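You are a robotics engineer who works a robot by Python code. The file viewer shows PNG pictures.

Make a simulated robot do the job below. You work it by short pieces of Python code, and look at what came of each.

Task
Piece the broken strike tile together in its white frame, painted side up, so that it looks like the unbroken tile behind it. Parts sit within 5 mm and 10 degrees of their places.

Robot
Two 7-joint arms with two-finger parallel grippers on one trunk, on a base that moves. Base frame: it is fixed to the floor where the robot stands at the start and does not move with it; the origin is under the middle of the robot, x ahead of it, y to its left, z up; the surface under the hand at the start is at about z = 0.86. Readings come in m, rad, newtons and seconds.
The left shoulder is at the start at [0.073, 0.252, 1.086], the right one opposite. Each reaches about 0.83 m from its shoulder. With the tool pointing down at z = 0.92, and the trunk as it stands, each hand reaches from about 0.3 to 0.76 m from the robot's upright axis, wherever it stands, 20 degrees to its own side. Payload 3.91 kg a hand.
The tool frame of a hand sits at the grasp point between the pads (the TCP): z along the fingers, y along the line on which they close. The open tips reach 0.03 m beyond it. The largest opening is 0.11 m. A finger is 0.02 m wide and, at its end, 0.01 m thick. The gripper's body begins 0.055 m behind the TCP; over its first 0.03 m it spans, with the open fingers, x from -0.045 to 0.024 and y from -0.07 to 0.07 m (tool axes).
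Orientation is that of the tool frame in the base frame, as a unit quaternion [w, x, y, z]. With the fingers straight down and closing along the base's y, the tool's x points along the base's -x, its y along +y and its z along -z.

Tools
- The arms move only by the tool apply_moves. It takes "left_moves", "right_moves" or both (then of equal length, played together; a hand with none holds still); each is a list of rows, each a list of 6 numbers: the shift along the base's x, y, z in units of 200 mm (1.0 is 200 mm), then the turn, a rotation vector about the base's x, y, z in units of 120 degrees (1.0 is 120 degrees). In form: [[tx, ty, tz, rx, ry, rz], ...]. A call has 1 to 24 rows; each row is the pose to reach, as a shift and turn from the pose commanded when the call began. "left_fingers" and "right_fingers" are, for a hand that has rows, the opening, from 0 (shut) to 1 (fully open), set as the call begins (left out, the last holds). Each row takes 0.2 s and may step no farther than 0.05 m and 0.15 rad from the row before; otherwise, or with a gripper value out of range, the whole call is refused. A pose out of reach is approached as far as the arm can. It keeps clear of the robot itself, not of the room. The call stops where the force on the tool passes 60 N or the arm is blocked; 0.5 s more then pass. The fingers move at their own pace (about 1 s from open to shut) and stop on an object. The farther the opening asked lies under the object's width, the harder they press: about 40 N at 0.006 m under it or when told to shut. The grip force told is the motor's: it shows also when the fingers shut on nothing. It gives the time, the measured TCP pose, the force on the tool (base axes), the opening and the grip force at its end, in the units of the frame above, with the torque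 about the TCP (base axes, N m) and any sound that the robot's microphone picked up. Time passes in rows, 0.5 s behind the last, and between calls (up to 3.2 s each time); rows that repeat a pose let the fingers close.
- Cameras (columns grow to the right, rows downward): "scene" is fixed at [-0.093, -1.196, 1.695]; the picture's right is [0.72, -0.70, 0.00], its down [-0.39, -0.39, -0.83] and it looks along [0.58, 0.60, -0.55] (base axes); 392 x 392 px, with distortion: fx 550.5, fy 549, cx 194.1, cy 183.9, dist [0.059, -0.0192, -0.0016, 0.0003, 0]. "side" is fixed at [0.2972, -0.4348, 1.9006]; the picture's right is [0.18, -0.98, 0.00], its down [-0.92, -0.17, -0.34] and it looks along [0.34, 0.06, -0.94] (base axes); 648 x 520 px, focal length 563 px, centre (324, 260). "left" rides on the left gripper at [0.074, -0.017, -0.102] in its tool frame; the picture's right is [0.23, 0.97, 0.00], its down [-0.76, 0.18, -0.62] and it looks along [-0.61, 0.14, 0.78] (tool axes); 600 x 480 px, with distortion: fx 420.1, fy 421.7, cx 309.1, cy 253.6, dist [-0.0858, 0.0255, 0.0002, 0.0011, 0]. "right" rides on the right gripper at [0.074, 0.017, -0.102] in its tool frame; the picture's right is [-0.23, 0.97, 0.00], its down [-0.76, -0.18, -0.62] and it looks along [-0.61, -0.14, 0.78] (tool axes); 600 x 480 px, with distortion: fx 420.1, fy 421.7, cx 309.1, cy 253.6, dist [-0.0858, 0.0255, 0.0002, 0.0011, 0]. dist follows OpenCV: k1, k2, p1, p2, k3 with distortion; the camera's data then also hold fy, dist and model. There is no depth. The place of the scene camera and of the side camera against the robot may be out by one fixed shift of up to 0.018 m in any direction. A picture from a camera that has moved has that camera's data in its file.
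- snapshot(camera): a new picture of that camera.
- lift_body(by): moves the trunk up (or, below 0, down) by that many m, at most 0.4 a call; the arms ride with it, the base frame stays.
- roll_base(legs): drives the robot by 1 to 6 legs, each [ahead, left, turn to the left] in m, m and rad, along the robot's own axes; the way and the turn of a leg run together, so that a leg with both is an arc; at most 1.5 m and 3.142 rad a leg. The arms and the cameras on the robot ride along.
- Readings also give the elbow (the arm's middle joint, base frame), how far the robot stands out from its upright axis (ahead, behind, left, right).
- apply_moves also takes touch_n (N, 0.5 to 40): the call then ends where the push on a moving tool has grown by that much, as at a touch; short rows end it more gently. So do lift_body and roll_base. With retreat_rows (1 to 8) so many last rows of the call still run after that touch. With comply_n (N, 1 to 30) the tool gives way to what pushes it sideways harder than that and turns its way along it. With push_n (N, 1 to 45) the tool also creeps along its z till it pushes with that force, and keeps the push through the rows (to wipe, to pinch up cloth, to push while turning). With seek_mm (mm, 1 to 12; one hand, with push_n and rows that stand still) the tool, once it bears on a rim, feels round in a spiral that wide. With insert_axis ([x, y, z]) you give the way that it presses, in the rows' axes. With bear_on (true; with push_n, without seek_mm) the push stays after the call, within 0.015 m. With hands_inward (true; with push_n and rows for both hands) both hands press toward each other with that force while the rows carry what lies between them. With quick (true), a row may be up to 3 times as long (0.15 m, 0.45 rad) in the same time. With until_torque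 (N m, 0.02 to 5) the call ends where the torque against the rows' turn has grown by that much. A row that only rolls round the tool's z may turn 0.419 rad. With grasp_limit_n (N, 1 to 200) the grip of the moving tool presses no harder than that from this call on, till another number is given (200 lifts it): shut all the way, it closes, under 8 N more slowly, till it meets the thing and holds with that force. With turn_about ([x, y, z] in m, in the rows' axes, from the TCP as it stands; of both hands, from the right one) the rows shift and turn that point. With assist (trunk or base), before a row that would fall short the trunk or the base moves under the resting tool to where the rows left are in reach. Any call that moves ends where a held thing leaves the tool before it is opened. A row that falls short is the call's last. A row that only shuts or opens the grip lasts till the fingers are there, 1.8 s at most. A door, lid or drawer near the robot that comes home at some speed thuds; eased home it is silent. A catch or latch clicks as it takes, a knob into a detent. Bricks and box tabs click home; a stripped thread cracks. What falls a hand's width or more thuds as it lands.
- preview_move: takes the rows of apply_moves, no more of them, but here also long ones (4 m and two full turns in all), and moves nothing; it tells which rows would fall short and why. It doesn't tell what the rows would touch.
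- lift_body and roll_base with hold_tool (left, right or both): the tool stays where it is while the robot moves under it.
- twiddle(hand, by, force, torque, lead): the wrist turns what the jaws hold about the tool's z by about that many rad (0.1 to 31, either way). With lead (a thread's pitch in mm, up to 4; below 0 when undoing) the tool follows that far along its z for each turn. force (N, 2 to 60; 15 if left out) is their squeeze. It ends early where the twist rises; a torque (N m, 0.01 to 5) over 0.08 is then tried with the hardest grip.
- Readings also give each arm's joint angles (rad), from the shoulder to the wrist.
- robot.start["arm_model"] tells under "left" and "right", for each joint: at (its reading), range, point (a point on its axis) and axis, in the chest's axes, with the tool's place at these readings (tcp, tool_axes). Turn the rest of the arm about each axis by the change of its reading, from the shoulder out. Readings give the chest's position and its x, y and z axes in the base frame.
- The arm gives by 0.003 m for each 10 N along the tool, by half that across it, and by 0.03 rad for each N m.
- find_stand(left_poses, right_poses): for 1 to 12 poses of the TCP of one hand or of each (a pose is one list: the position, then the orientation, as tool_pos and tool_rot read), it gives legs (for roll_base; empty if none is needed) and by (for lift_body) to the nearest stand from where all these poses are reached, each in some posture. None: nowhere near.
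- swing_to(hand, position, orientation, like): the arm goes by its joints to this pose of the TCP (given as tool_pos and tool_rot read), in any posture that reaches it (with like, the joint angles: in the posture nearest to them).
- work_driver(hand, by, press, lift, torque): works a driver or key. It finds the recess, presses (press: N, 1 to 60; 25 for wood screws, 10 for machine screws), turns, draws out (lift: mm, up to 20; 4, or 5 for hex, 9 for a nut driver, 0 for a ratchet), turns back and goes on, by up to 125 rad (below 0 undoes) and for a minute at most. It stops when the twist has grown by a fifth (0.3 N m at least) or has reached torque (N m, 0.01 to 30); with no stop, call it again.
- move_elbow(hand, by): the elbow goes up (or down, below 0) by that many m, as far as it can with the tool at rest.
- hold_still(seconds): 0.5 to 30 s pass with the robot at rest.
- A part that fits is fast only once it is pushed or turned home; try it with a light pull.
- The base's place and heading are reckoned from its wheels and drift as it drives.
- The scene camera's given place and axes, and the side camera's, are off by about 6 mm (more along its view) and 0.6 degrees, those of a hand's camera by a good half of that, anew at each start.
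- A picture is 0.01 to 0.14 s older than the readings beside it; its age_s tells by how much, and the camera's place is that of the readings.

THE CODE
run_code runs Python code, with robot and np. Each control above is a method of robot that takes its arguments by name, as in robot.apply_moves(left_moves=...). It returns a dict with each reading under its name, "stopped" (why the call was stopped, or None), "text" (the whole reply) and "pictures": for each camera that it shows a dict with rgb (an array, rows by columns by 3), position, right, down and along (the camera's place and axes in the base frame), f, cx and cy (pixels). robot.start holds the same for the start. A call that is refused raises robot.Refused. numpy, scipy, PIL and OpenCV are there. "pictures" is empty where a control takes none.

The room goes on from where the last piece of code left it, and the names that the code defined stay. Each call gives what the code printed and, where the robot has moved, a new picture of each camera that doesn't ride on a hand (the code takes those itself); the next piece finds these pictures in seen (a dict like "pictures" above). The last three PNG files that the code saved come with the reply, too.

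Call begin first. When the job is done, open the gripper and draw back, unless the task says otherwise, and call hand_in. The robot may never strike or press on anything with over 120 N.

Request:
begin()

```text
The code runs in /workdir/runs/start0.
t: 0.0
left_tool_pos: [0.4321, -0.0067, 1.1187]
left_tool_rot: [0.0, -0.001, 1.0, 0.0]
left_ft_force: [-0.1, -0.3, 0.1]
left_moment: [0.02, -0.03, 0.01]
left_gripper_width: 0.1101
left_gripper_force: 0.0
left_joint angles: [2.337, 0.133, -1.155, 1.571, 1.822, -2.005, 1.543]
left_elbow: [0.3955, 0.2699, 1.1731]
right_tool_pos: [0.3452, -0.3789, 1.1185]
right_tool_rot: [0.001, -0.001, 1.0, 0.001]
right_ft_force: [-0.1, 0.7, 0.1]
right_moment: [0.02, 0.0, 0.01]
right_gripper_width: 0.1103
right_gripper_force: 0.1
right_joint angles: [0.625, 2.066, 0.372, 2.093, 2.231, -1.681, 0.632]
right_elbow: [0.0877, -0.54, 1.2555]
trunk travel left (down, up): [-0.35, 0.164]
robot x, y, heading: [-0.0003, -0.001, -0.002]
stands out: [0.486, 0.306, 0.336, 0.62]
chest position: [0.0549, 0.0008, 1.0959]
chest axes: [[0.8595, 0.0, -0.5112], [0.0, 1.0, 0.0], [0.5112, 0.0, 0.8595]]
at 0 s; pictures: scene, side
```

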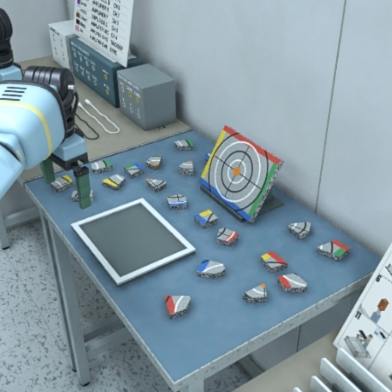

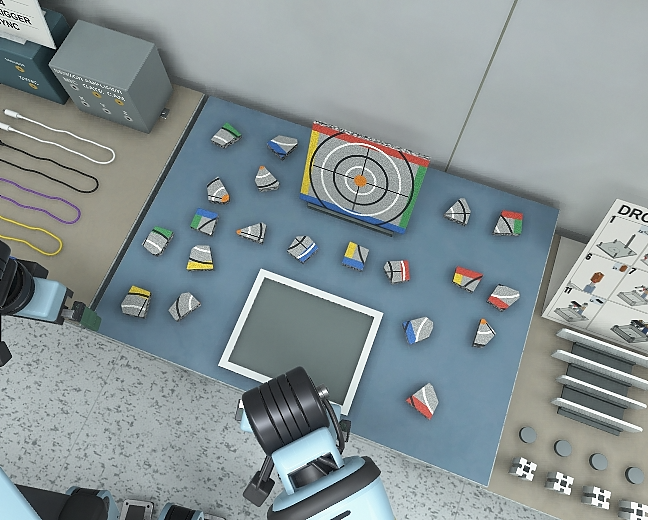

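```python
import cv2, os, json, time
from PIL import Image
print(robot.start.keys())
print(robot.start['text'])
print(robot.start['arm_model'])
for k,v in robot.start['pictures'].items():
    print(k,{a:b for a,b in v.items() if a!='rgb'})
print(os.getcwd(), os.listdir('.'))
for c in ['left','right']:
    r=robot.snapshot(camera=c)
    p=r['pictures'][c]
    print(c,{a:b for a,b in p.items() if a!='rgb'})
    Image.fromarray(p['rgb']).save(f'{c}.png')
im=robot.start['pictures']['side']['rgb']
Image.fromarray(cv2.resize(im[60:500,80:580],None,fx=3,fy=3,interpolation=cv2.INTER_CUBIC)).save('side3.png')
```

```text
dict_keys(['stopped', 'text', 't', 'left_tool_pos', 'left_tool_rot', 'left_ft_force', 'left_moment', 'left_gripper_width', 'left_gripper_force', 'left_joint angles', 'left_elbow', 'right_tool_pos', 'right_tool_rot', 'right_ft_force', 'right_moment', 'right_gripper_width', 'right_gripper_force', 'right_joint angles', 'right_elbow', 'trunk travel left (down, up)', 'robot x, y, heading', 'stands out', 'chest position', 'chest axes', 'pictures', 'arm_model'])
t: 0.0
left_tool_pos: [0.4321, -0.0067, 1.1187]
left_tool_rot: [0.0, -0.001, 1.0, 0.0]
left_ft_force: [-0.1, -0.3, 0.1]
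left_moment: [0.02, -0.03, 0.01]
left_gripper_width: 0.1101
left_gripper_force: 0.0
left_joint angles: [2.337, 0.133, -1.155, 1.571, 1.822, -2.005, 1.543]
left_elbow: [0.3955, 0.2699, 1.1731]
right_tool_pos: [0.3452, -0.3789, 1.1185]
right_tool_rot: [0.001, -0.001, 1.0, 0.001]
right_ft_force: [-0.1, 0.7, 0.1]
right_moment: [0.02, 0.0, 0.01]
right_gripper_width: 0.1103
right_gripper_force: 0.1
right_joint angles: [0.625, 2.066, 0.372, 2.093, 2.231, -1.681, 0.632]
right_elbow: [0.0877, -0.54, 1.2555]
trunk travel left (down, up): [-0.35, 0.164]
robot x, y, heading: [-0.0003, -0.001, -0.002]
stands out: [0.486, 0.306, 0.336, 0.62]
chest position: [0.0549, 0.0008, 1.0959]
chest axes: [[0.8595, 0.0, -0.5112], [0.0, 1.0, 0.0], [0.5112, 0.0, 0.8595]]
{'left': {'at': [2.33647, 0.13195, -1.15471, 1.57045, 1.8216, -2.00538, 1.54252], 'range': [[-1.15192, 2.96706], [-0.40143, 2.56563], [-2.56563, 2.56563], [0.03491, 2.51327], [-2.86234, 2.86234], [-2.00713, 2.00713], [-3.00197, 3.00197]], 'point': [[0.02, 0.182, 0.0], [0.02, 0.252, 0.0], [0.0913, 0.2651, 0.0686], [0.252, 0.2686, 0.2399], [0.2545, 0.1834, 0.2974], [0.2141, -0.006, 0.3757], [0.2422, -0.006, 0.3285]], 'axis': [[0.0, -1.0, 0.0], [-0.6931, 0.0, 0.7209], [-0.7146, -0.1316, -0.6871], [0.6723, -0.4007, -0.6225], [0.1931, 0.9066, -0.3751], [-0.8591, -0.0284, -0.511], [-0.5112, 0.0, 0.8595]], 'slides': [False, False, False, False, False, False, False], 'tcp': [0.3112, -0.006, 0.2124], 'tool_axes': [[-0.8595, -0.0001, -0.5112], [-0.0001, 1.0, -0.0001], [0.5112, 0.0, -0.8595]]}, 'right': {'at': [0.625, 2.06682, 0.37141, 2.0923, 2.23105, -1.68128, 0.63251], 'range': [[-1.15192, 2.96706], [-0.40143, 2.56563], [-2.56563, 2.56563], [0.03491, 2.51327], [-2.86234, 2.86234], [-2.00713, 2.00713], [-3.00197, 3.00197]], 'point': [[0.02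, -0.182, 0.0], [0.02, -0.252, 0.0], [-0.0078, -0.3398, 0.0385], [-0.0556, -0.5395, 0.1526], [0.0078, -0.502, 0.2242], [0.1398, -0.3792, 0.3297], [0.168, -0.3792, 0.2825]], 'axis': [[0.0, -1.0, 0.0], [-0.811, 0.0, -0.5851], [-0.2784, -0.8795, 0.3859], [-0.7738, 0.4435, 0.4523], [0.632, 0.5879, 0.5049], [0.5078, -0.8064, 0.3032], [0.5122, -0.0004, -0.8589]], 'slides': [False, False, False, False, False, False, False], 'tcp': [0.2371, -0.3793, 0.1665], 'tool_axes': [[-0.8589, -0.0004, -0.5122], [-0.0001, 1.0, -0.0006], [0.5122, -0.0004, -0.8589]]}}
scene {'position': array([-0.093, -1.196,  1.695]), 'right': array([ 0.7156, -0.6986,  0.    ]), 'down': array([-0.3855, -0.3949, -0.8339]), 'along': array([ 0.5825,  0.5967, -0.5519]), 'f': 550.5, 'cx': 194.1, 'cy': 183.9, 'fy': 549.0, 'dist': array([ 0.059 , -0.0192, -0.0016,  0.0003,  0.    ]), 'model': 'radial', 'age_s': 0.07}
right {'position': array([ 0.2718, -0.3613,  1.2186]), 'right': array([ 2.262e-01,  9.741e-01, -3.000e-04]), 'down': array([ 0.7608, -0.1764,  0.6245]), 'along': array([ 0.6082, -0.1415, -0.7811]), 'f': 420.1, 'cx': 309.1, 'cy': 253.6, 'fy': 421.7, 'dist': array([-0.0858,  0.0255,  0.0002,  0.0011,  0.    ]), 'model': 'radial', 'age_s': 0.096}
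left {'position': array([ 0.3575, -0.022 ,  1.221 ]), 'right': array([-2.275e-01,  9.738e-01, -3.000e-04]), 'down': array([0.7619, 0.1782, 0.6227]), 'along': array([ 0.6064,  0.1414, -0.7825]), 'f': 420.1, 'cx': 309.1, 'cy': 253.6, 'fy': 421.7, 'dist': array([-0.0858,  0.0255,  0.0002,  0.0011,  0.    ]), 'model': 'radial', 'age_s': 0.08}
side {'position': array([ 0.2972, -0.4348,  1.9006]), 'right': array([ 0.1769, -0.9842,  0.    ]), 'down': array([-0.9247, -0.1662, -0.3424]), 'along': array([ 0.337 ,  0.0606, -0.9395]), 'f': 562.7, 'cx': 324.0, 'cy': 260.0, 'age_s': 0.088}
/workdir/runs/start0 ['now.json', '.link', '.new', '.mark', '.shown', 'printed.txt', 'pics']
left {'position': array([ 0.3575, -0.022 ,  1.221 ]), 'right': array([-2.275e-01,  9.738e-01, -3.000e-04]), 'down': array([0.7619, 0.1782, 0.6227]), 'along': array([ 0.6064,  0.1414, -0.7825]), 'f': 420.1, 'cx': 309.1, 'cy': 253.6, 'fy': 421.7, 'dist': array([-0.0858,  0.0255,  0.0002,  0.0011,  0.    ]), 'model': 'radial', 'age_s': 0.08}
right {'position': array([ 0.2718, -0.3613,  1.2186]), 'right': array([ 2.262e-01,  9.741e-01, -3.000e-04]), 'down': array([ 0.7608, -0.1764,  0.6245]), 'along': array([ 0.6082, -0.1415, -0.7811]), 'f': 420.1, 'cx': 309.1, 'cy': 253.6, 'fy': 421.7, 'dist': array([-0.0858,  0.0255,  0.0002,  0.0011,  0.    ]), 'model': 'radial', 'age_s': 0.096}
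at 0 s; pictures: left.png, right.png, side3.png
```

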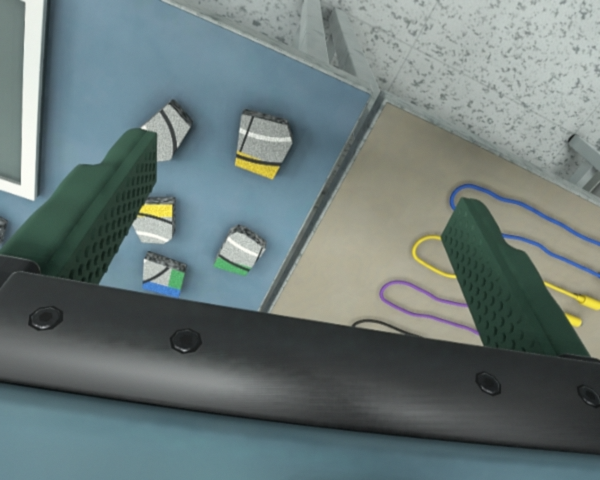

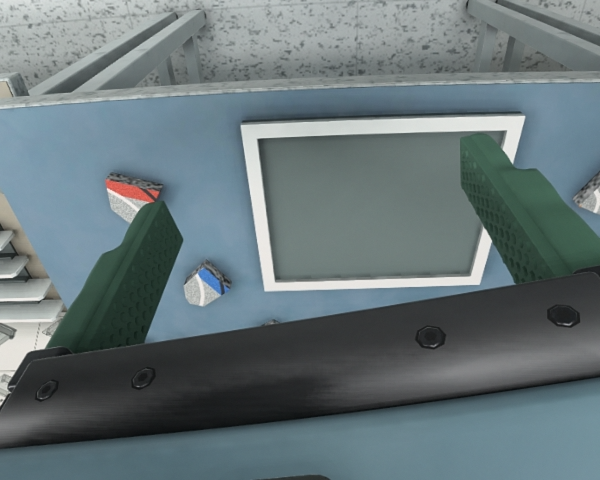

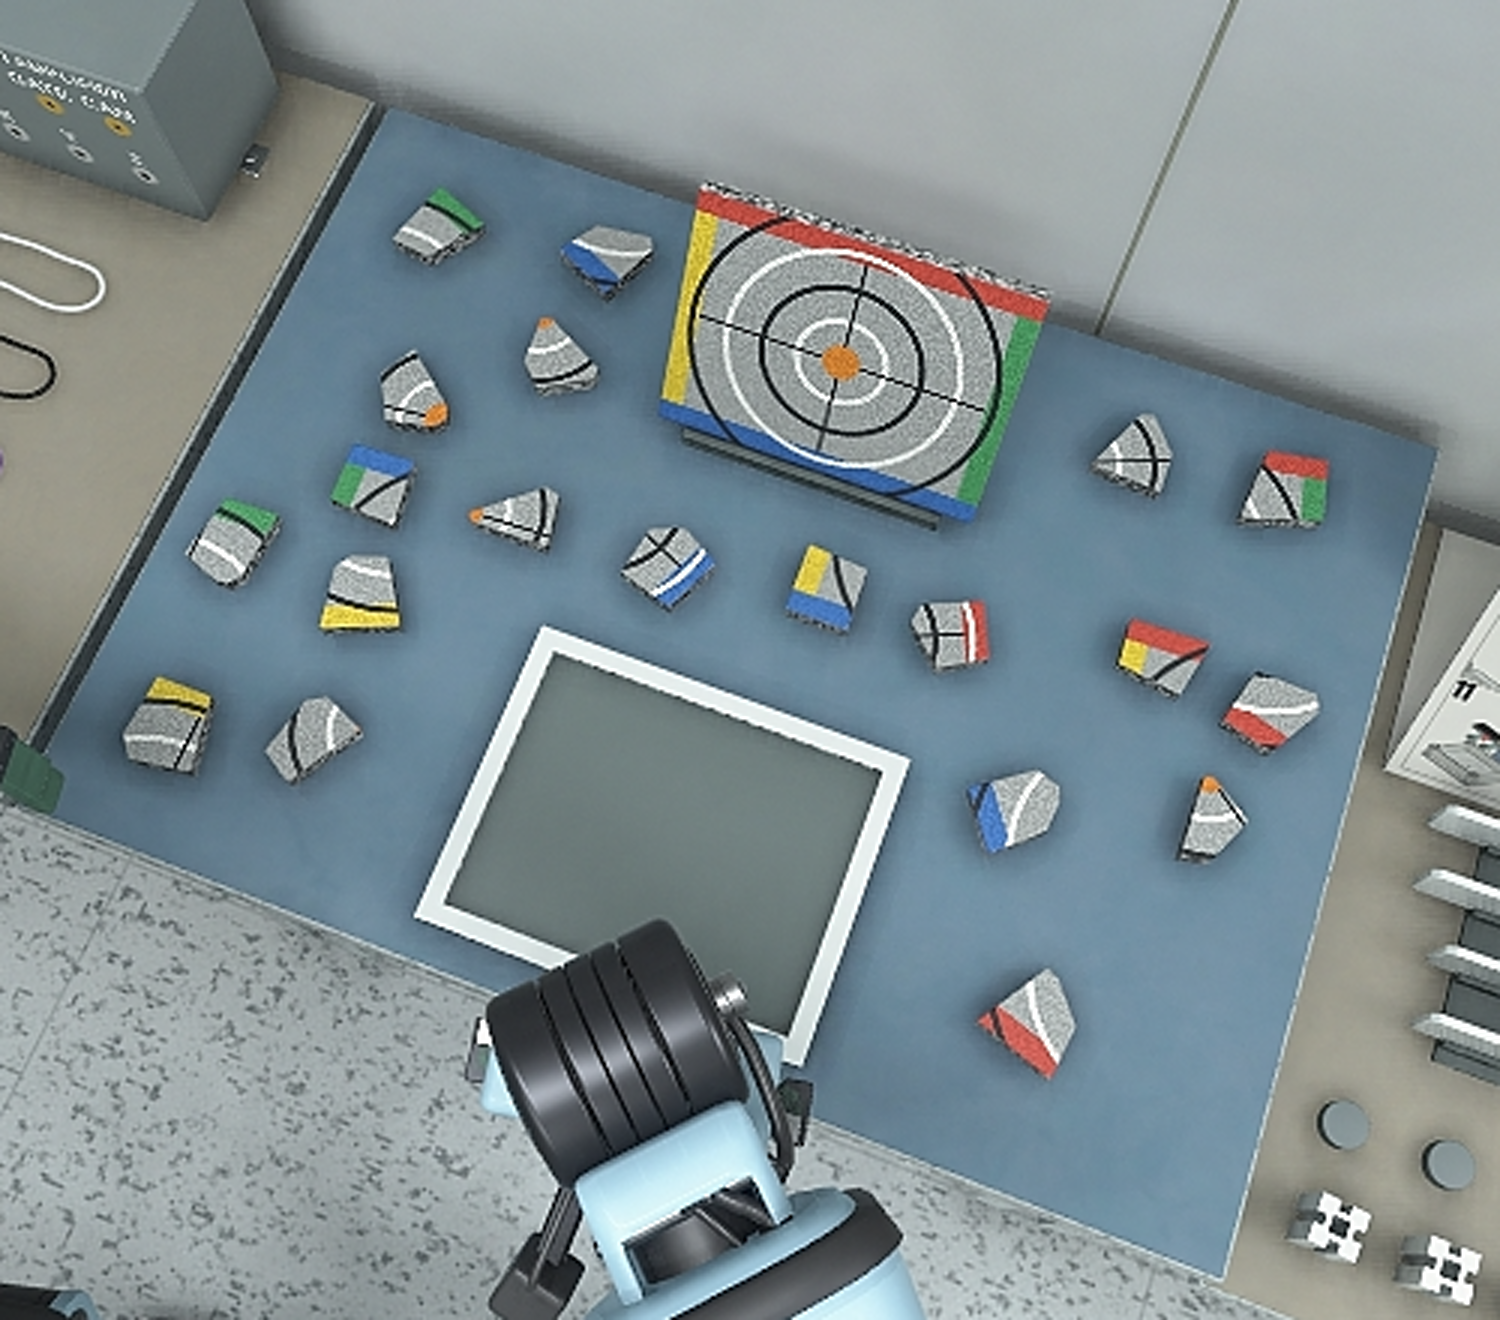

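```python
from scipy.spatial.transform import Rotation as Rot
np.set_printoptions(precision=4,suppress=True,linewidth=160)
def camR(p):
    M=np.stack([p['right'],p['down'],p['along']],1)
    u,s,vt=np.linalg.svd(M); return u@vt
def proj(p,P):
    P=np.asarray(P,float); sh=P.shape[:-1]
    Q=(P.reshape(-1,3)-p['position'])@camR(p)
    x=Q[:,0]/Q[:,2]; y=Q[:,1]/Q[:,2]
    d=p.get('dist',np.zeros(5)); r2=x*x+y*y
    k=1+d[0]*r2+d[1]*r2*r2+d[4]*r2**3
    xd=x*k+2*d[2]*x*y+d[3]*(r2+2*x*x); yd=y*k+d[2]*(r2+2*y*y)+2*d[3]*x*y
    u=p['f']*xd+p['cx']; v=p.get('fy',p['f'])*yd+p['cy']
    bad=(Q[:,2]<=0.01)|(r2>2.0)
    u[bad]=-1e4; v[bad]=-1e4
    return np.stack([u,v],1).reshape(sh+(2,))
def rays(p,uv):
    uv=np.asarray(uv,float).reshape(-1,1,2)
    K=np.array([[p['f'],0,p['cx']],[0,p.get('fy',p['f']),p['cy']],[0,0,1]])
    n=cv2.undistortPointsIter(uv,K,np.asarray(p.get('dist',np.zeros(5)),float),None,None,(cv2.TERM_CRITERIA_COUNT|cv2.TERM_CRITERIA_EPS,50,1e-9)).reshape(-1,2)
    d=np.c_[n,np.ones(len(n))]@camR(p).T
    return d/np.linalg.norm(d,axis=1,keepdims=True)
def unproj(p,uv,z):
    d=rays(p,uv); t=(z-p['position'][2])/d[:,2]
    return p['position']+d*t[:,None]
def ortho(p,x0,x1,y0,y1,z,res=0.0005,interp=cv2.INTER_CUBIC):
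    # image up = +x, image right = -y
    xs=np.arange(x1,x0,-res); ys=np.arange(y1,y0,-res)
    X,Y=np.meshgrid(xs,ys,indexing='ij')
    uv=proj(p,np.stack([X,Y,np.full_like(X,z)],-1)).astype(np.float32)
    return cv2.remap(p['rgb'],uv[...,0],uv[...,1],interp)
def save(im,name): Image.fromarray(np.ascontiguousarray(im)).save(name)
side0=robot.start['pictures']['side']
o=ortho(side0,0.25,1.05,-0.95,0.2,0.87,res=0.0008)
for x in np.arange(0.3,1.05,0.1):
    r=int((1.05-x)/0.0008); cv2.line(o,(0,r),(20,r),(255,0,0),1); cv2.putText(o,'%.1f'%x,(22,r+4),0,0.5,(255,0,0),1)
for y in np.arange(-0.9,0.2,0.1):
    c=int((0.2-y)/0.0008); cv2.line(o,(c,0),(c,20),(255,0,0),1); cv2.putText(o,'%.1f'%y,(c-15,35),0,0.5,(255,0,0),1)
save(o,'o.png')
pts=np.array([(440,225),(608,258),(560,355),(413,392),(375,480),(520,515),(233,540),(362,595),(170,725),(313,738),(668,565),(827,587),(950,633),(1137,455),(1287,490),(1160,657),(1270,712),(1015,810),(1210,820),(1030,1022)])
P0=unproj(side0,(pts+0.5)/3-0.5+[80,60],0.875)
for i,q in enumerate(P0): print(i,q)
fr=np.array([(543,627),(910,760),(800,1075),(415,915),(553,652),(882,770),(445,905)])
print(unproj(side0,(fr+0.5)/3-0.5+[80,60],0.868))
tb=np.array([(388,105),(1437,450),(1225,1278),(30,790)])
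print(unproj(side0,(tb+0.5)/3-0.5+[80,60],0.86))
```

```text
0 [ 0.9058 -0.1159  0.875 ]
1 [ 0.9006 -0.2376  0.875 ]
2 [ 0.8202 -0.2208  0.875 ]
3 [ 0.775  -0.1287  0.875 ]
4 [ 0.7072 -0.1196  0.875 ]
5 [ 0.6996 -0.2199  0.875 ]
6 [ 0.649  -0.0387  0.875 ]
7 [ 0.6267 -0.1315  0.875 ]
8 [ 0.5206 -0.0344  0.875 ]
9 [ 0.5283 -0.1252  0.875 ]
10 [ 0.6822 -0.3226  0.875 ]
11 [ 0.6854 -0.427   0.875 ]
12 [ 0.6682 -0.5097  0.875 ]
13 [ 0.8149 -0.6158  0.875 ]
14 [ 0.807  -0.7161  0.875 ]
15 [ 0.6759 -0.6439  0.875 ]
16 [ 0.6516 -0.7156  0.875 ]
17 [ 0.5605 -0.5647  0.875 ]
18 [ 0.5755 -0.684   0.875 ]
19 [ 0.4348 -0.5889  0.875 ]
[[ 0.6282 -0.2503  0.868 ]
 [ 0.5825 -0.4967  0.868 ]
 [ 0.3813 -0.4599  0.868 ]
 [ 0.4327 -0.2134  0.868 ]
 [ 0.6127 -0.2603  0.868 ]
 [ 0.5729 -0.4803  0.868 ]
 [ 0.4419 -0.23    0.868 ]]
[[ 1.0074 -0.0496  0.86  ]
 [ 0.8622 -0.8183  0.86  ]
 [ 0.3143 -0.7179  0.86  ]
 [ 0.4673  0.046   0.86  ]]
at 0 s; pictures: o.png
```

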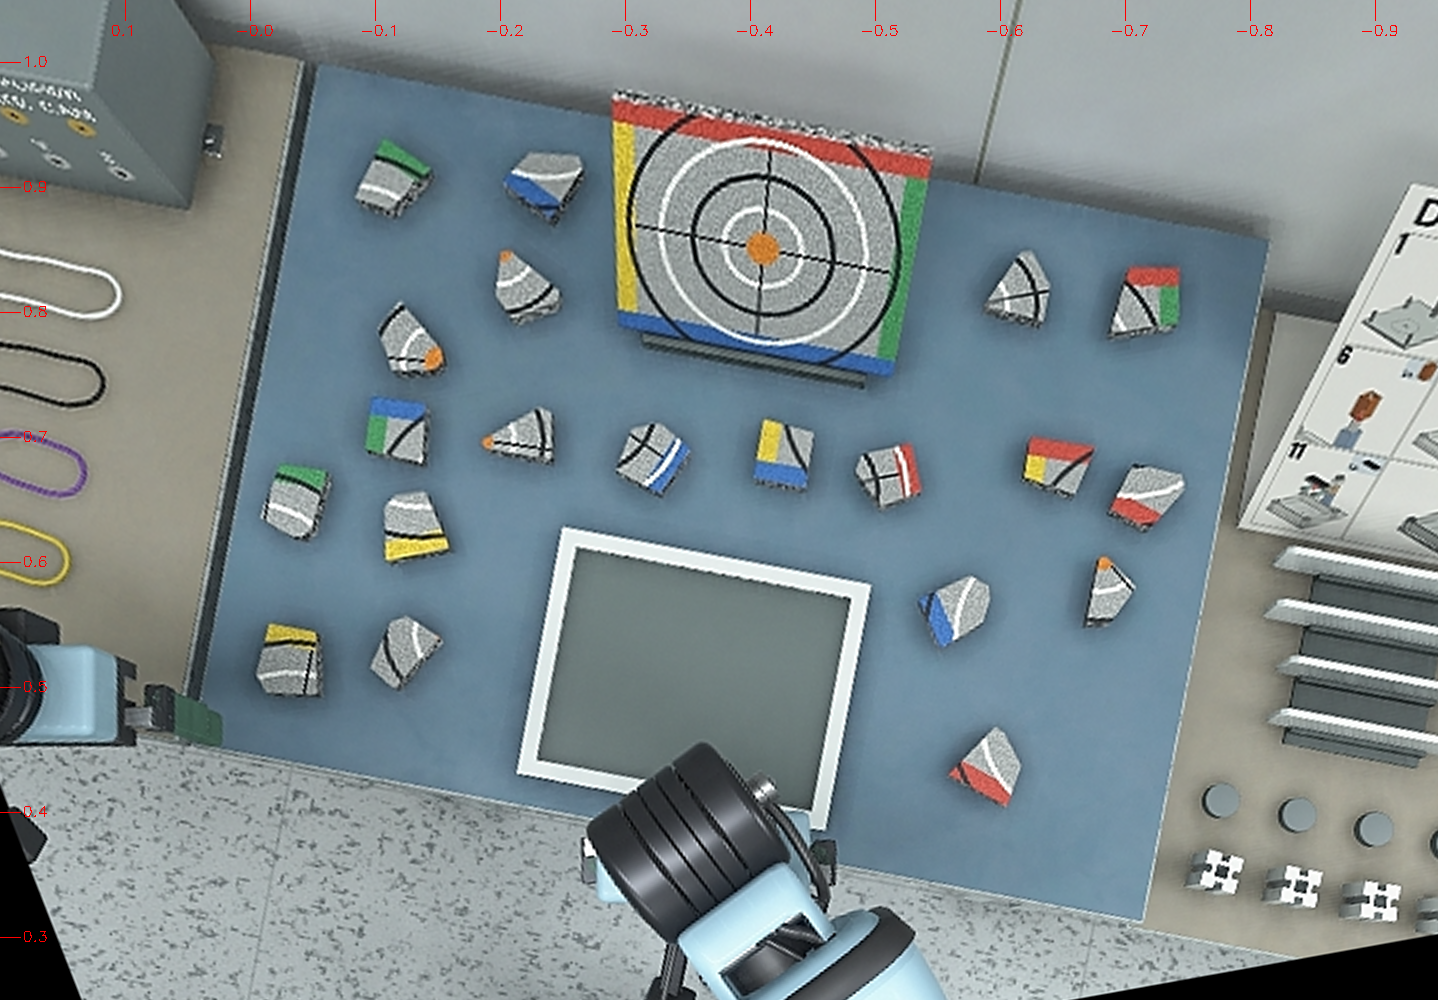

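```python
R0=np.diag([-1.,1,-1])
def Rz(a): return Rot.from_rotvec([0,0,a]).as_matrix()
def Ry(a): return Rot.from_rotvec([0,a,0]).as_matrix()
def Rx(a): return Rot.from_rotvec([a,0,0]).as_matrix()
def q2R(q): return Rot.from_quat([q[1],q[2],q[3],q[0]]).as_matrix()
def R2q(R):
    q=Rot.from_matrix(R).as_quat(); return [float(q[3]),float(q[0]),float(q[1]),float(q[2])]
def Rdown(yaw,tilt=0): return Rz(yaw)@Ry(tilt)@R0
def pose(p,R): return [float(v) for v in p]+R2q(R)
fc=np.array([0.507,-0.355,0.9])
L=[0,1,2,3,4,5,6,7,8,9]; Rr=[10,11,12,13,14,15,16,17,18,19]
def pp(i): return pose([P0[i,0],P0[i,1],0.895],Rdown(-0.19))
r=robot.find_stand(left_poses=[pp(i) for i in L]+[pose(fc,Rdown(-0.19))],right_poses=[pp(i) for i in Rr]+[pose(fc,Rdown(-0.19))])
print(r['text'])
r=robot.find_stand(right_poses=[pp(i) for i in [0,1,6,8,13,14,16,19]]+[pose(fc,Rdown(-0.19))])
print(r['text'])
r=robot.find_stand(right_poses=[pp(i) for i in Rr]+[pose(fc,Rdown(-0.19))])
print(r['text'])
r=robot.find_stand(right_poses=[pp(i) for i in L]+[pose(fc,Rdown(-0.19))])
print(r['text'])
im=robot.start['pictures']['scene']['rgb']
save(cv2.resize(im,None,fx=3,fy=3,interpolation=cv2.INTER_CUBIC),'scene3.png')
```

```text
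legs: None
by: None
legs: None
by: None
legs: [[0.075, -0.3, 0.0], [0.0, 0.0, 0.524]]
by: -0.2
legs: [[0.075, -0.075, 0.0], [0.0, 0.0, 1.047]]
by: -0.2
at 0 s; pictures: scene, side, scene3.png
```

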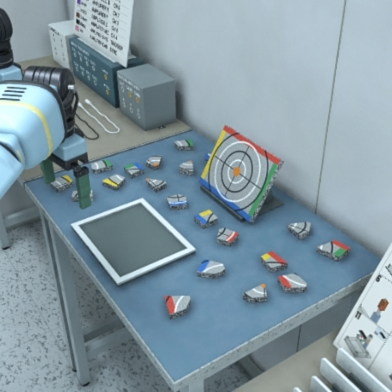

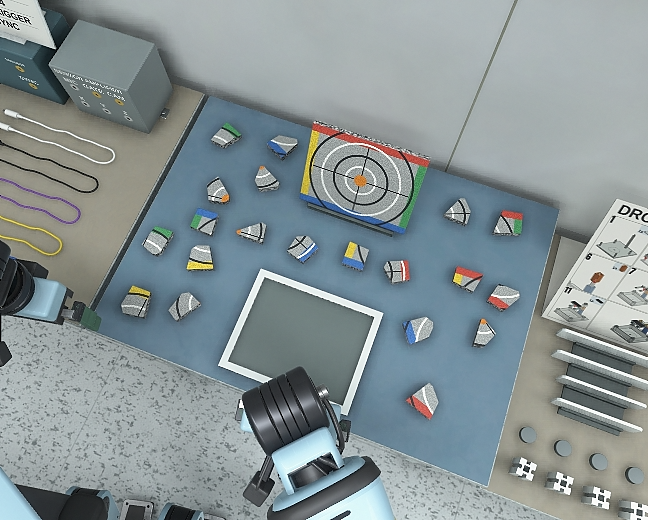

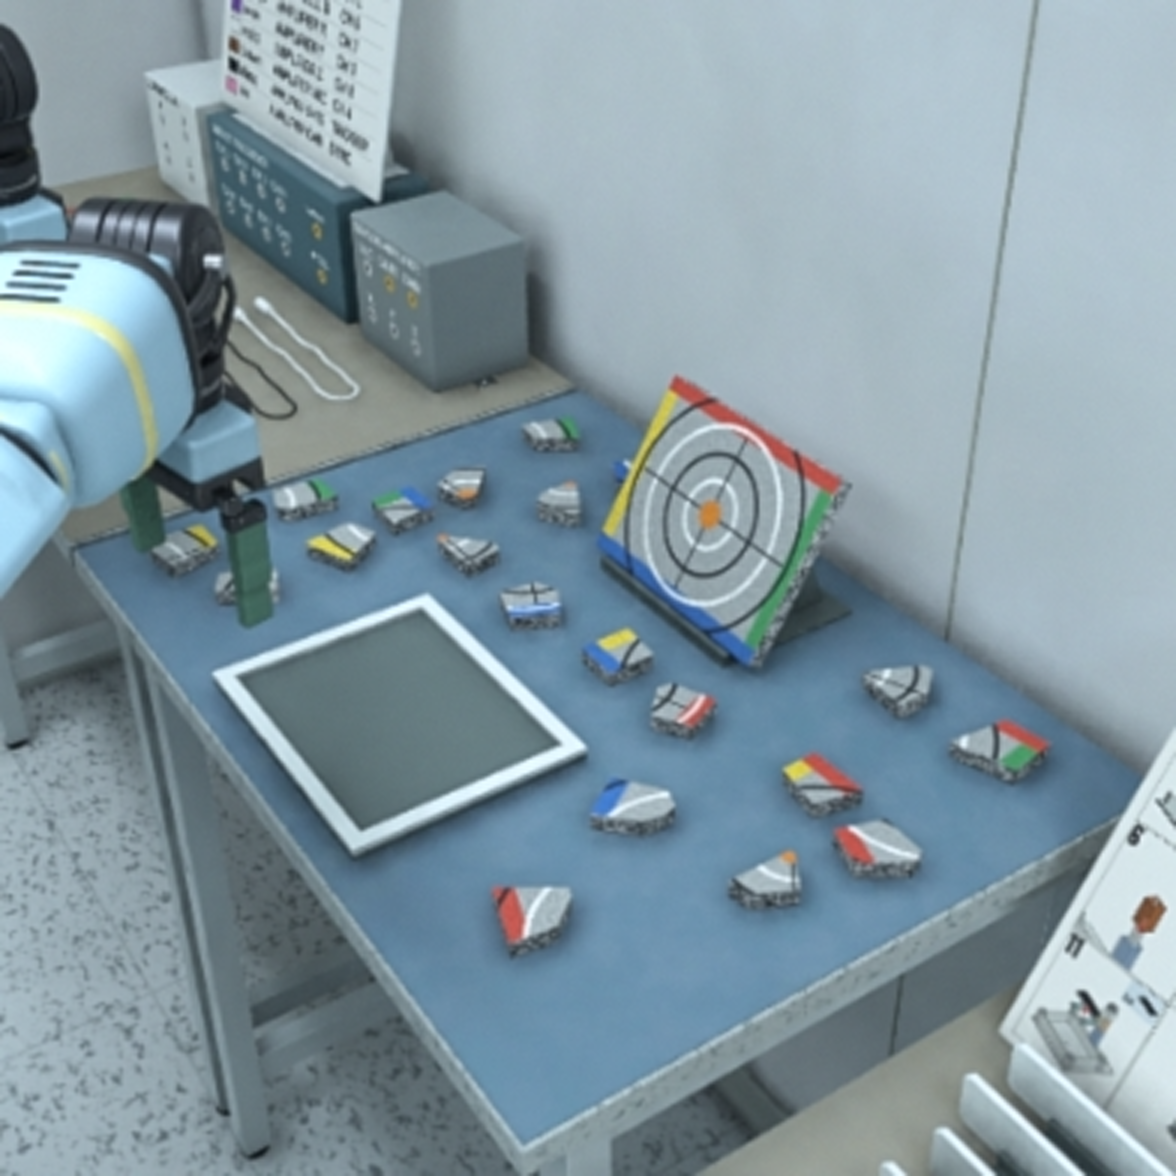

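```python
AM=robot.start['arm_model']
def rodr(a,t):
    K=np.array([[0,-a[2],a[1]],[a[2],0,-a[0]],[-a[1],a[0],0]])
    return np.eye(3)+np.sin(t)*K+(1-np.cos(t))*K@K
ARM={}
for h in ['left','right']:
    m=AM[h]; ax=np.array(m['axis']); ax/=np.linalg.norm(ax,axis=1,keepdims=True)
    T=np.array(m['tool_axes']).T; u,s,vt=np.linalg.svd(T)
    ARM[h]=dict(at=np.array(m['at']),rng=np.array(m['range']),pt=np.array(m['point']),ax=ax,tcp=np.array(m['tcp']),T=u@vt)
def fk(h,q,jac=False):
    m=ARM[h]; R=np.eye(3); t=np.zeros(3); pts=[];axs=[]
    for i in range(7):
        pts.append(R@m['pt'][i]+t); axs.append(R@m['ax'][i])
        Ri=rodr(m['ax'][i],q[i]-m['at'][i]); ti=m['pt'][i]-Ri@m['pt'][i]
        t=R@ti+t; R=R@Ri
    p=R@m['tcp']+t; Rt=R@m['T']
    if jac:
        pts=np.array(pts);axs=np.array(axs)
        J=np.r_[np.cross(axs,p-pts).T,axs.T]
        return p,Rt,J,pts
    return p,Rt
def chest(r): return np.array(r['chest position']),np.array(r['chest axes']).T
cp,cR=chest(robot.start)
for h in ['left','right']:
    p,Rt,J,pts=fk(h,robot.start[h+'_joint angles'],True)
    print(h,cp+cR@p,R2q(cR@Rt)); print((cR@pts.T).T+cp)
print(cR)
```

```text
left [ 0.431  -0.0049  1.1195] [0.0001800657569857026, -0.0005173340832574833, 0.9999998437215837, -0.00011179703750404467]
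[[ 0.0721  0.1828  1.0857]
 [ 0.0721  0.2528  1.0857]
 [ 0.1684  0.266   1.1082]
 [ 0.3941  0.2697  1.1734]
 [ 0.4256  0.1846  1.2216]
 [ 0.431  -0.0049  1.3095]
 [ 0.431  -0.0049  1.2546]]
right [ 0.3437 -0.3783  1.1177] [0.0008152574052420599, -0.0009007376775379401, 0.9999992578944673, 9.076075296500501e-05]
[[ 0.0721 -0.1812  1.0857]
 [ 0.0721 -0.2512  1.0857]
 [ 0.0679 -0.339   1.1329]
 [ 0.0851 -0.5388  1.2553]
 [ 0.1762 -0.5013  1.2844]
 [ 0.3435 -0.3783  1.3077]
 [ 0.3436 -0.3783  1.2527]]
[[ 0.8595  0.      0.5112]
 [ 0.      1.      0.    ]
 [-0.5112  0.      0.8595]]
at 0 s; pictures: none, as the robot has not moved
```

```python
r=robot.lift_body(by=-0.1); print(r['text'])
last=r
```

```text
t: 1.8
left_tool_pos: [0.4323, -0.0056, 1.0208]
left_tool_rot: [-0.001, -0.001, 1.0, 0.0]
left_ft_force: [-0.6, 1.0, -0.1]
left_moment: [-0.02, -0.02, -0.01]
left_gripper_width: 0.1101
left_gripper_force: 0.0
left_joint angles: [2.414, 0.133, -1.133, 1.635, 1.834, -2.011, 1.609]
left_elbow: [0.4126, 0.2676, 1.0726]
right_tool_pos: [0.3451, -0.3793, 1.0195]
right_tool_rot: [0.0, -0.001, 1.0, 0.0]
right_ft_force: [0.7, -1.3, -0.5]
right_moment: [0.0, 0.02, -0.02]
right_gripper_width: 0.1103
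right_gripper_force: 0.1
right_joint angles: [0.805, 2.042, 0.316, 2.147, 2.236, -1.695, 0.653]
right_elbow: [0.0895, -0.5434, 1.1542]
trunk travel left (down, up): [-0.25, 0.264]
robot x, y, heading: [-0.0003, -0.001, -0.002]
stands out: [0.496, 0.321, 0.335, 0.625]
chest position: [0.0727, 0.0004, 1.002]
chest axes: [[0.8066, -0.0001, -0.5911], [0.0, 1.0, -0.0001], [0.5911, 0.0001, 0.8066]]
at 2 s; pictures: scene, side
```

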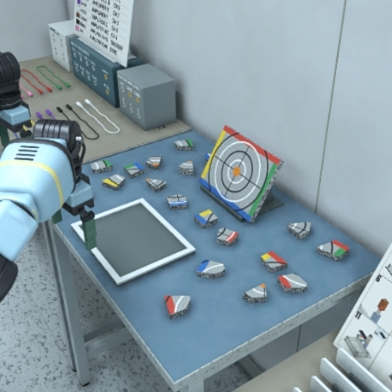

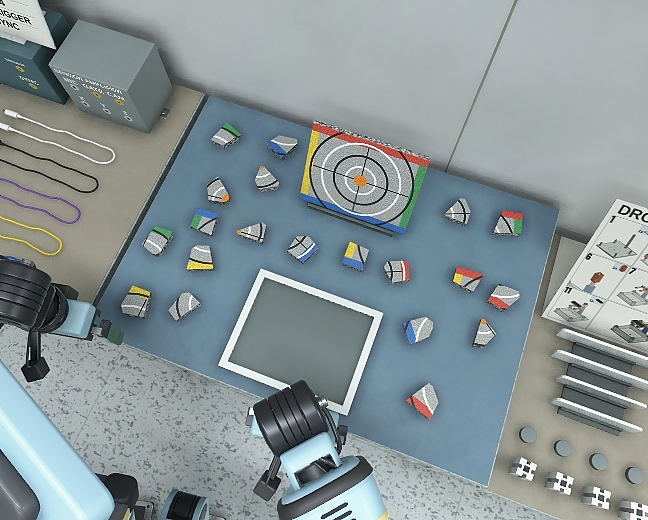

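```python
r=robot.lift_body(by=0.1); last=r
print(r['chest position'],r['left_tool_pos'],r['right_tool_pos'])
def tool(h,r=None):
    r=r or last
    return np.array(r[h+'_tool_pos']),q2R(r[h+'_tool_rot'])
def mkrows(dp,rv,step=0.04,astep=0.13,hold=0,minn=1):
    n=int(max(minn,np.ceil(np.linalg.norm(dp)/step),np.ceil(np.linalg.norm(rv)/astep)))
    rows=[list(map(float,np.r_[dp*k/n/0.2,rv*k/n/np.deg2rad(120)])) for k in range(1,n+1)]
    return rows+[rows[-1]]*hold
def rel(h,dp,rv=(0,0,0),fingers=None,step=0.04,astep=0.13,hold=0,minn=1,**kw):
    global last
    dp=np.array(dp,float); rv=np.array(rv,float)
    n=int(max(minn,np.ceil(np.linalg.norm(dp)/step),np.ceil(np.linalg.norm(rv)/astep)))
    parts=int(np.ceil(n/(24-hold)))
    for k in range(parts):
        a={h+'_moves':mkrows(dp/parts,rv/parts,step,astep,hold if k==parts-1 else 0,int(np.ceil(minn/parts)))}
        if fingers is not None: a[h+'_fingers']=float(fingers)
        a.update(kw)
        last=robot.apply_moves(**a)
        if last['stopped']: print('STOPPED:',last['stopped']); break
    return last
def goto(h,p,R=None,**kw):
    p0,Rc=tool(h)
    rv=np.zeros(3) if R is None else Rot.from_matrix(R@Rc.T).as_rotvec()
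    r=rel(h,np.array(p)-p0,rv,**kw)
    p1,R1=tool(h)
    e=np.linalg.norm(p1-p); ea=0 if R is None else np.linalg.norm(Rot.from_matrix(R@R1.T).as_rotvec())
    if e>0.004 or ea>0.03: print('goto short',h,p1-p,ea)
    return r
def prev(h,p,R):
    p0,Rc=tool(h); rv=Rot.from_matrix(R@Rc.T).as_rotvec()
    return robot.preview_move(**{h+'_moves':mkrows(np.array(p)-p0,rv,0.1,0.3)})
print(prev('right',[0.40,-0.38,1.12],Rdown(2.2))['text'])
print(unproj(side0,[[186,492],[85,490],[138,500]],0.15))
r=robot.snapshot(camera='side'); print(r.keys())
```

```text
[0.0574, 0.0003, 1.0943] [0.4323, -0.0055, 1.1197] [0.3465, -0.3788, 1.1174]
every row is in reach
[[ 0.1552 -0.0567  0.15  ]
 [ 0.1089  0.2312  0.15  ]
 [ 0.1103  0.0732  0.15  ]]
dict_keys(['stopped', 'text', 'taken', 'pictures'])
at 4 s; pictures: scene, side
```

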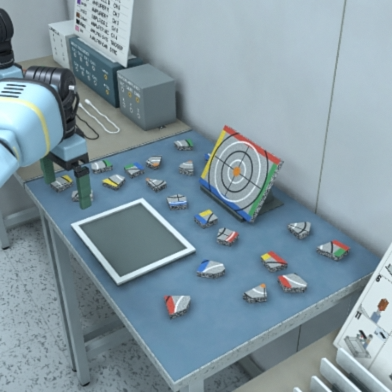

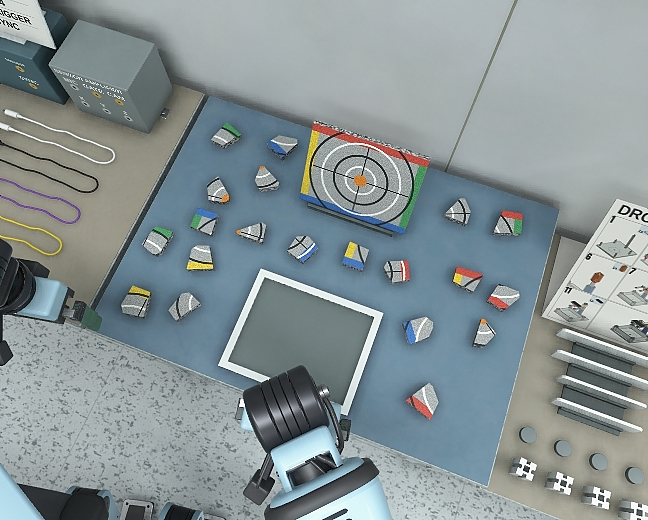

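```python
r=goto('right',[0.40,-0.38,1.12],Rdown(2.2)); print(r['text'])
print(r['pictures'].keys())
def snap(c):
    p=robot.snapshot(camera=c)['pictures'][c]; return p
p=snap('right'); save(p['rgb'],'a.png')
```

```text
t: 7.5
left_tool_pos: [0.4325, -0.0051, 1.1202]
left_tool_rot: [-0.001, 0.0, 1.0, 0.0]
left_ft_force: [-0.1, -0.2, 0.4]
left_moment: [0.01, -0.04, 0.03]
left_gripper_width: 0.1101
left_gripper_force: 0.1
left_joint angles: [2.332, 0.127, -1.141, 1.566, 1.817, -2.019, 1.545]
left_elbow: [0.3957, 0.266, 1.1711]
right_tool_pos: [0.398, -0.3803, 1.12]
right_tool_rot: [-0.002, 0.891, -0.453, -0.002]
right_ft_force: [-0.7, 0.2, -0.7]
right_moment: [0.0, -0.02, -0.02]
right_gripper_width: 0.1103
right_gripper_force: 0.1
right_joint angles: [0.244, 2.039, 0.726, 1.922, 2.14, -1.752, -1.559]
right_elbow: [0.144, -0.5387, 1.2377]
right joints allow a turn about the tool's z of: [4.887, -1.396]
trunk travel left (down, up): [-0.35, 0.164]
robot x, y, heading: [-0.0003, -0.001, -0.002]
stands out: [0.486, 0.307, 0.335, 0.619]
chest position: [0.0571, 0.0004, 1.0944]
chest axes: [[0.8586, 0.0, -0.5127], [0.0, 1.0, 0.0], [0.5127, 0.0, 0.8586]]
dict_keys([])
at 7 s; pictures: scene, side, a.png
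```

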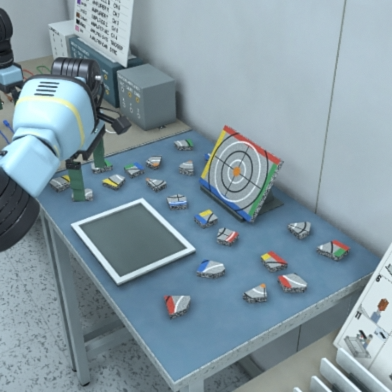

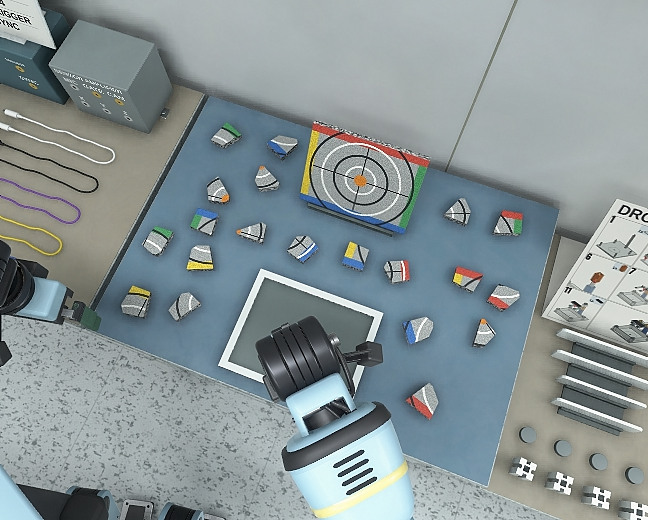

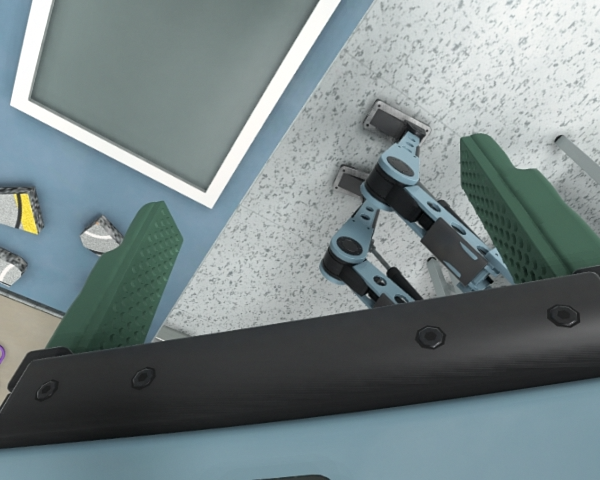

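```python
print(unproj(p,[[560,140],[432,262]],0.0))
print(unproj(p,[[380,105],[345,170]],0.02))
r=goto('right',[0.40,-0.45,1.15],Rdown(3.0)); print(r['right_joint angles'])
p=snap('right'); save(p['rgb'],'a.png')
o=ortho(p,-1.0,0.6,-1.4,0.5,0.0,res=0.002); save(o,'o.png')
```

```text
[[-0.5    -0.2788  0.    ]
 [-0.3979  0.304   0.    ]]
[[ 0.08   -0.1491  0.02  ]
 [ 0.0821  0.0784  0.02  ]]
[0.318, 1.99, 0.675, 1.731, 2.077, -1.894, -2.562]
at 9 s; pictures: scene, side, a.png, o.png
```

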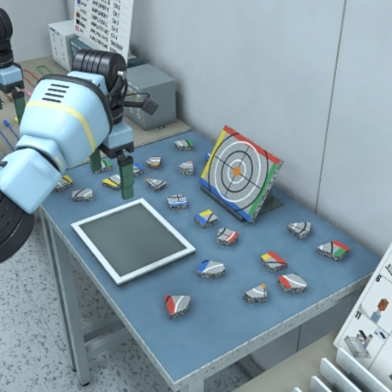

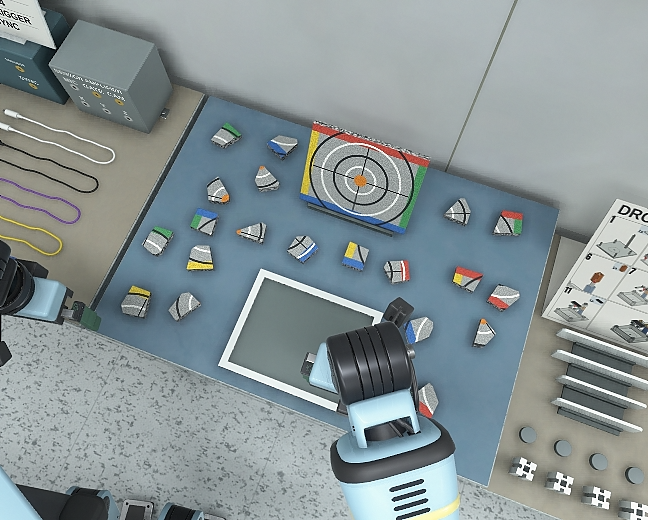

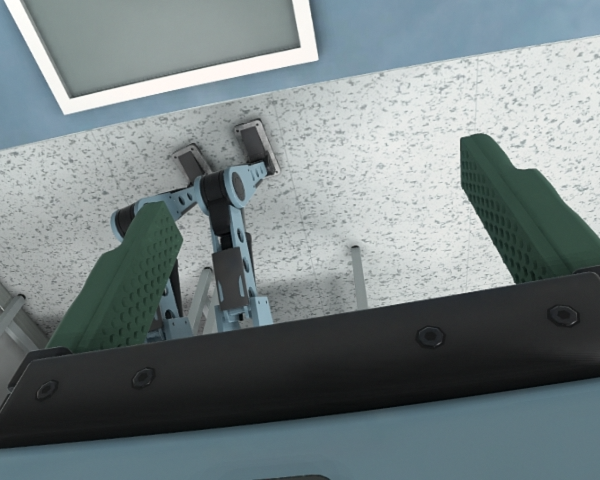

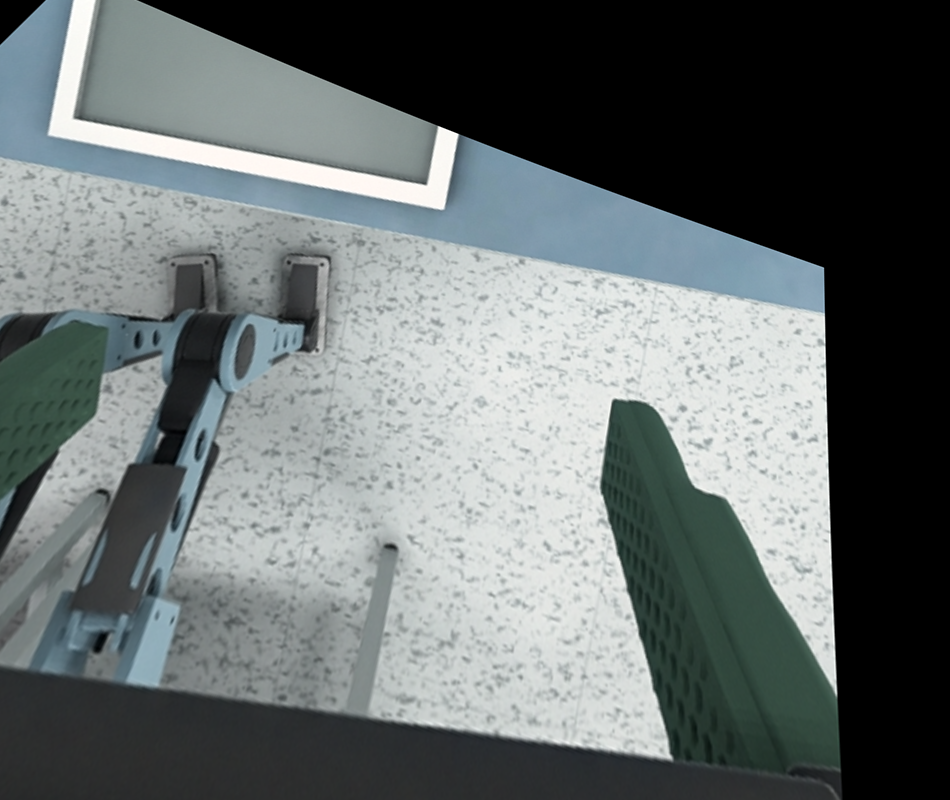

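```python
r=goto('right',[0.40,-0.40,1.12],Rdown(1.4)); r=goto('right',[0.40,-0.40,1.12],Rdown(0))
print(prev('left',[0.30,0.36,1.08],Rdown(0))['text'])
r=goto('left',[0.30,0.36,1.08],Rdown(0))
last=r=robot.roll_base(legs=[[0.10,-0.02,0.0]]); print(r['text'])
p=snap('right'); print(p['position']); save(p['rgb'],'a.png')
```

```text
every row is in reach
t: 19.1
left_tool_pos: [0.397, 0.3397, 1.0785]
left_tool_rot: [0.003, 0.001, 1.0, -0.001]
left_ft_force: [0.8, -0.3, 0.3]
left_moment: [0.0, 0.01, 0.0]
left_gripper_width: 0.1101
left_gripper_force: 0.0
left_joint angles: [2.555, 1.44, -1.318, 2.325, 2.128, -2.009, 1.019]
left_elbow: [0.232, 0.5557, 1.1204]
right_tool_pos: [0.4995, -0.4205, 1.1204]
right_tool_rot: [0.0, 0.001, 1.0, 0.001]
right_ft_force: [-0.3, 0.7, -0.7]
right_moment: [0.03, 0.02, 0.0]
right_gripper_width: 0.1103
right_gripper_force: 0.2
right_joint angles: [0.517, 2.307, 0.222, 1.89, 2.325, -1.494, 0.382]
right_elbow: [0.2038, -0.5144, 1.3122]
trunk travel left (down, up): [-0.349, 0.165]
robot x, y, heading: [0.0966, -0.0204, -0.001]
stands out: [0.451, 0.306, 0.647, 0.573]
chest position: [0.1546, -0.0197, 1.0964]
chest axes: [[0.8585, -0.0006, -0.5129], [0.0007, 1.0, 0.0001], [0.5129, -0.0004, 0.8585]]
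[ 0.4257 -0.4013  1.2202]
at 19 s; pictures: scene, side, a.png
```

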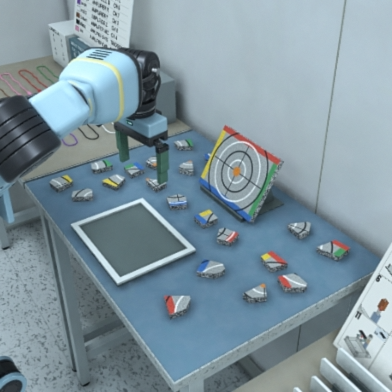

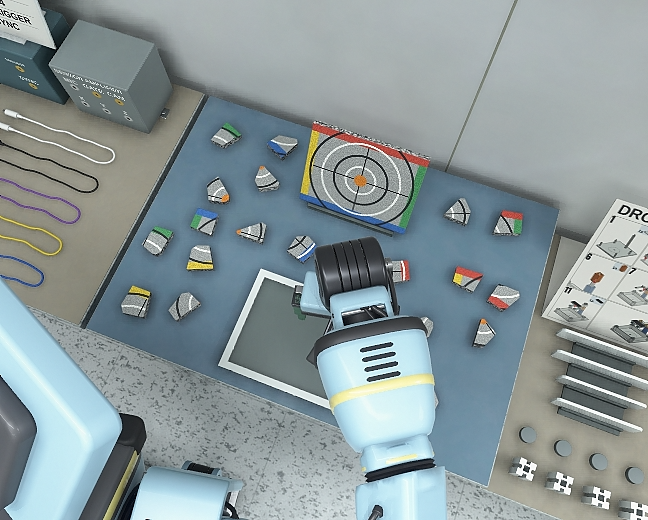

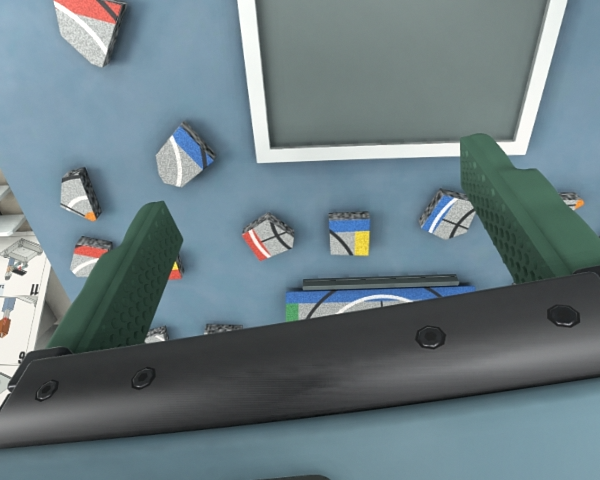

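```python
def triang(ps,uvs):
    A=np.zeros((3,3));b=np.zeros(3)
    for p,uv in zip(ps,uvs):
        d=rays(p,[uv])[0]; M=np.eye(3)-np.outer(d,d); A+=M; b+=M@p['position']
    return np.linalg.solve(A,b)
scene0=robot.start['pictures']['scene']
s3=lambda u,v:((u+.5)/3-.5+80,(v+.5)/3-.5+60)
c3=lambda u,v:((u+.5)/3-.5,(v+.5)/3-.5)
REF=np.array([triang([side0,scene0],[s3(*a),c3(*b)]) for a,b in [((700,188),(675,378)),((1047,300),(842,492)),((972,520),(752,666)),((660,410),(598,548))]])
print(REF, [np.linalg.norm(REF[i]-REF[(i+1)%4]) for i in range(4)])
print([triang([side0,scene0],[s3(*a),c3(*b)]) for a,b in [((543,627),(427,594)),((910,760),(588,748)),((415,915),(214,678))]])
def ik(h,p,R,q0,ch=None,iters=60):
    cp,cR=ch or chest(last)
    pt=cR.T@(np.array(p)-cp); Rt=cR.T@R; q=np.array(q0,float); rng=ARM[h]['rng']
    for k in range(iters):
        a,B,J,pts=fk(h,q,True)
        e=np.r_[pt-a,Rot.from_matrix(Rt@B.T).as_rotvec()*0.3]; J=J.copy(); J[3:]*=0.3
        if np.linalg.norm(e)<2e-4: return q,True
        dq=J.T@np.linalg.solve(J@J.T+1e-4*np.eye(6),e)
        m=np.abs(dq).max()
        if m>0.3: dq*=0.3/m
        q=np.clip(q+dq,rng[:,0]+0.02,rng[:,1]-0.02)
    return q,False
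q0=last['right_joint angles']
for i in range(20):
    q,ok=ik('right',[P0[i,0],P0[i,1],0.895],Rdown(0),q0); print(i,ok,q)
for y in (-0.24,-0.47):
  for x in (0.42,0.6):
    print(x,y,ik('right',[x,y,0.895],Rdown(0),q0))
```

```text
[[ 0.8821 -0.3107  1.0107]
 [ 0.8445 -0.5304  1.0039]
 [ 0.7575 -0.5168  0.8658]
 [ 0.8019 -0.295   0.8585]] [np.float64(0.22294197270258567), np.float64(0.16384678187779908), np.float64(0.22633955015988735), np.float64(0.1727194537256539)]
[array([ 0.632 , -0.2523,  0.8681]), array([ 0.5864, -0.4991,  0.8688]), array([ 0.4375, -0.2137,  0.8601])]
0 False [-1.0034  2.5456  1.4223  0.5078  1.7162 -1.5219  0.5382]
1 False [-0.9673  2.5456  1.2706  0.4884  1.8459 -1.4897  0.3346]
2 False [-1.0106  2.5456  1.5     0.7453  1.633  -1.5416  0.4763]
3 False [-1.0174  2.5456  1.5342  1.0349  1.6002 -1.5494  0.7841]
4 False [-1.0137  2.5456  1.5361  1.3285  1.5946 -1.5473  0.9743]
5 False [-0.8596  2.5456  1.286   1.3913  1.7529 -1.408   0.8098]
6 False [-1.0211  2.5456  1.5515  1.5276  1.5823 -1.5544  1.2642]
7 False [-0.9428  2.5456  1.447   1.673   1.6412 -1.4817  1.1726]
8 False [-1.0165  2.5456  1.5504  1.9587  1.5787 -1.5504  1.6346]
9 False [-0.821   2.5456  1.3289  2.0452  1.6734 -1.3749  1.459 ]
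10 True [-0.4913  2.5456  0.6567  1.481   2.1289 -1.0903  0.5355]
11 True [-0.4289  2.4784  0.4411  1.3533  2.2733 -1.0645  0.225 ]
12 True [-0.4127  2.3426  0.4039  1.2718  2.2431 -1.1155  0.056 ]
13 False [-0.8968  2.4723  0.5729  0.3549  2.5717 -1.3445 -0.4295]
14 False [-1.0227  2.5012  0.6032  0.1213  2.6758 -1.4069 -0.6543]
15 True [-0.7026  2.3261  0.5125  0.6369  2.38   -1.325  -0.4094]
16 False [-0.8293  2.3163  0.4114  0.3549  2.5908 -1.3989 -0.6614]
17 True [ 0.0009  2.0319  0.1405  1.611   1.9843 -1.1436  0.1075]
18 True [-0.2806  2.0189  0.3047  1.1     2.1224 -1.2425 -0.3155]
19 True [ 0.9568  1.9689 -0.7469  1.9385  1.8246 -1.1775  0.0921]
0.42 -0.24 (array([-0.0638,  2.5456,  0.472 ,  2.4933,  1.7899, -0.7561,  1.3965]), False)
0.6 -0.24 (array([-0.4211,  2.5456,  0.7347,  1.8664,  1.9784, -1.0318,  0.9418]), True)
0.42 -0.47 (array([ 0.8127,  2.0032, -0.5456,  2.297 ,  1.7425, -1.1219,  0.5101]), True)
0.6 -0.47 (array([-0.1675,  2.2587,  0.2644,  1.6805,  2.0973, -1.0209,  0.2964]), True)
at 19 s; pictures: none, as the robot has not moved
```

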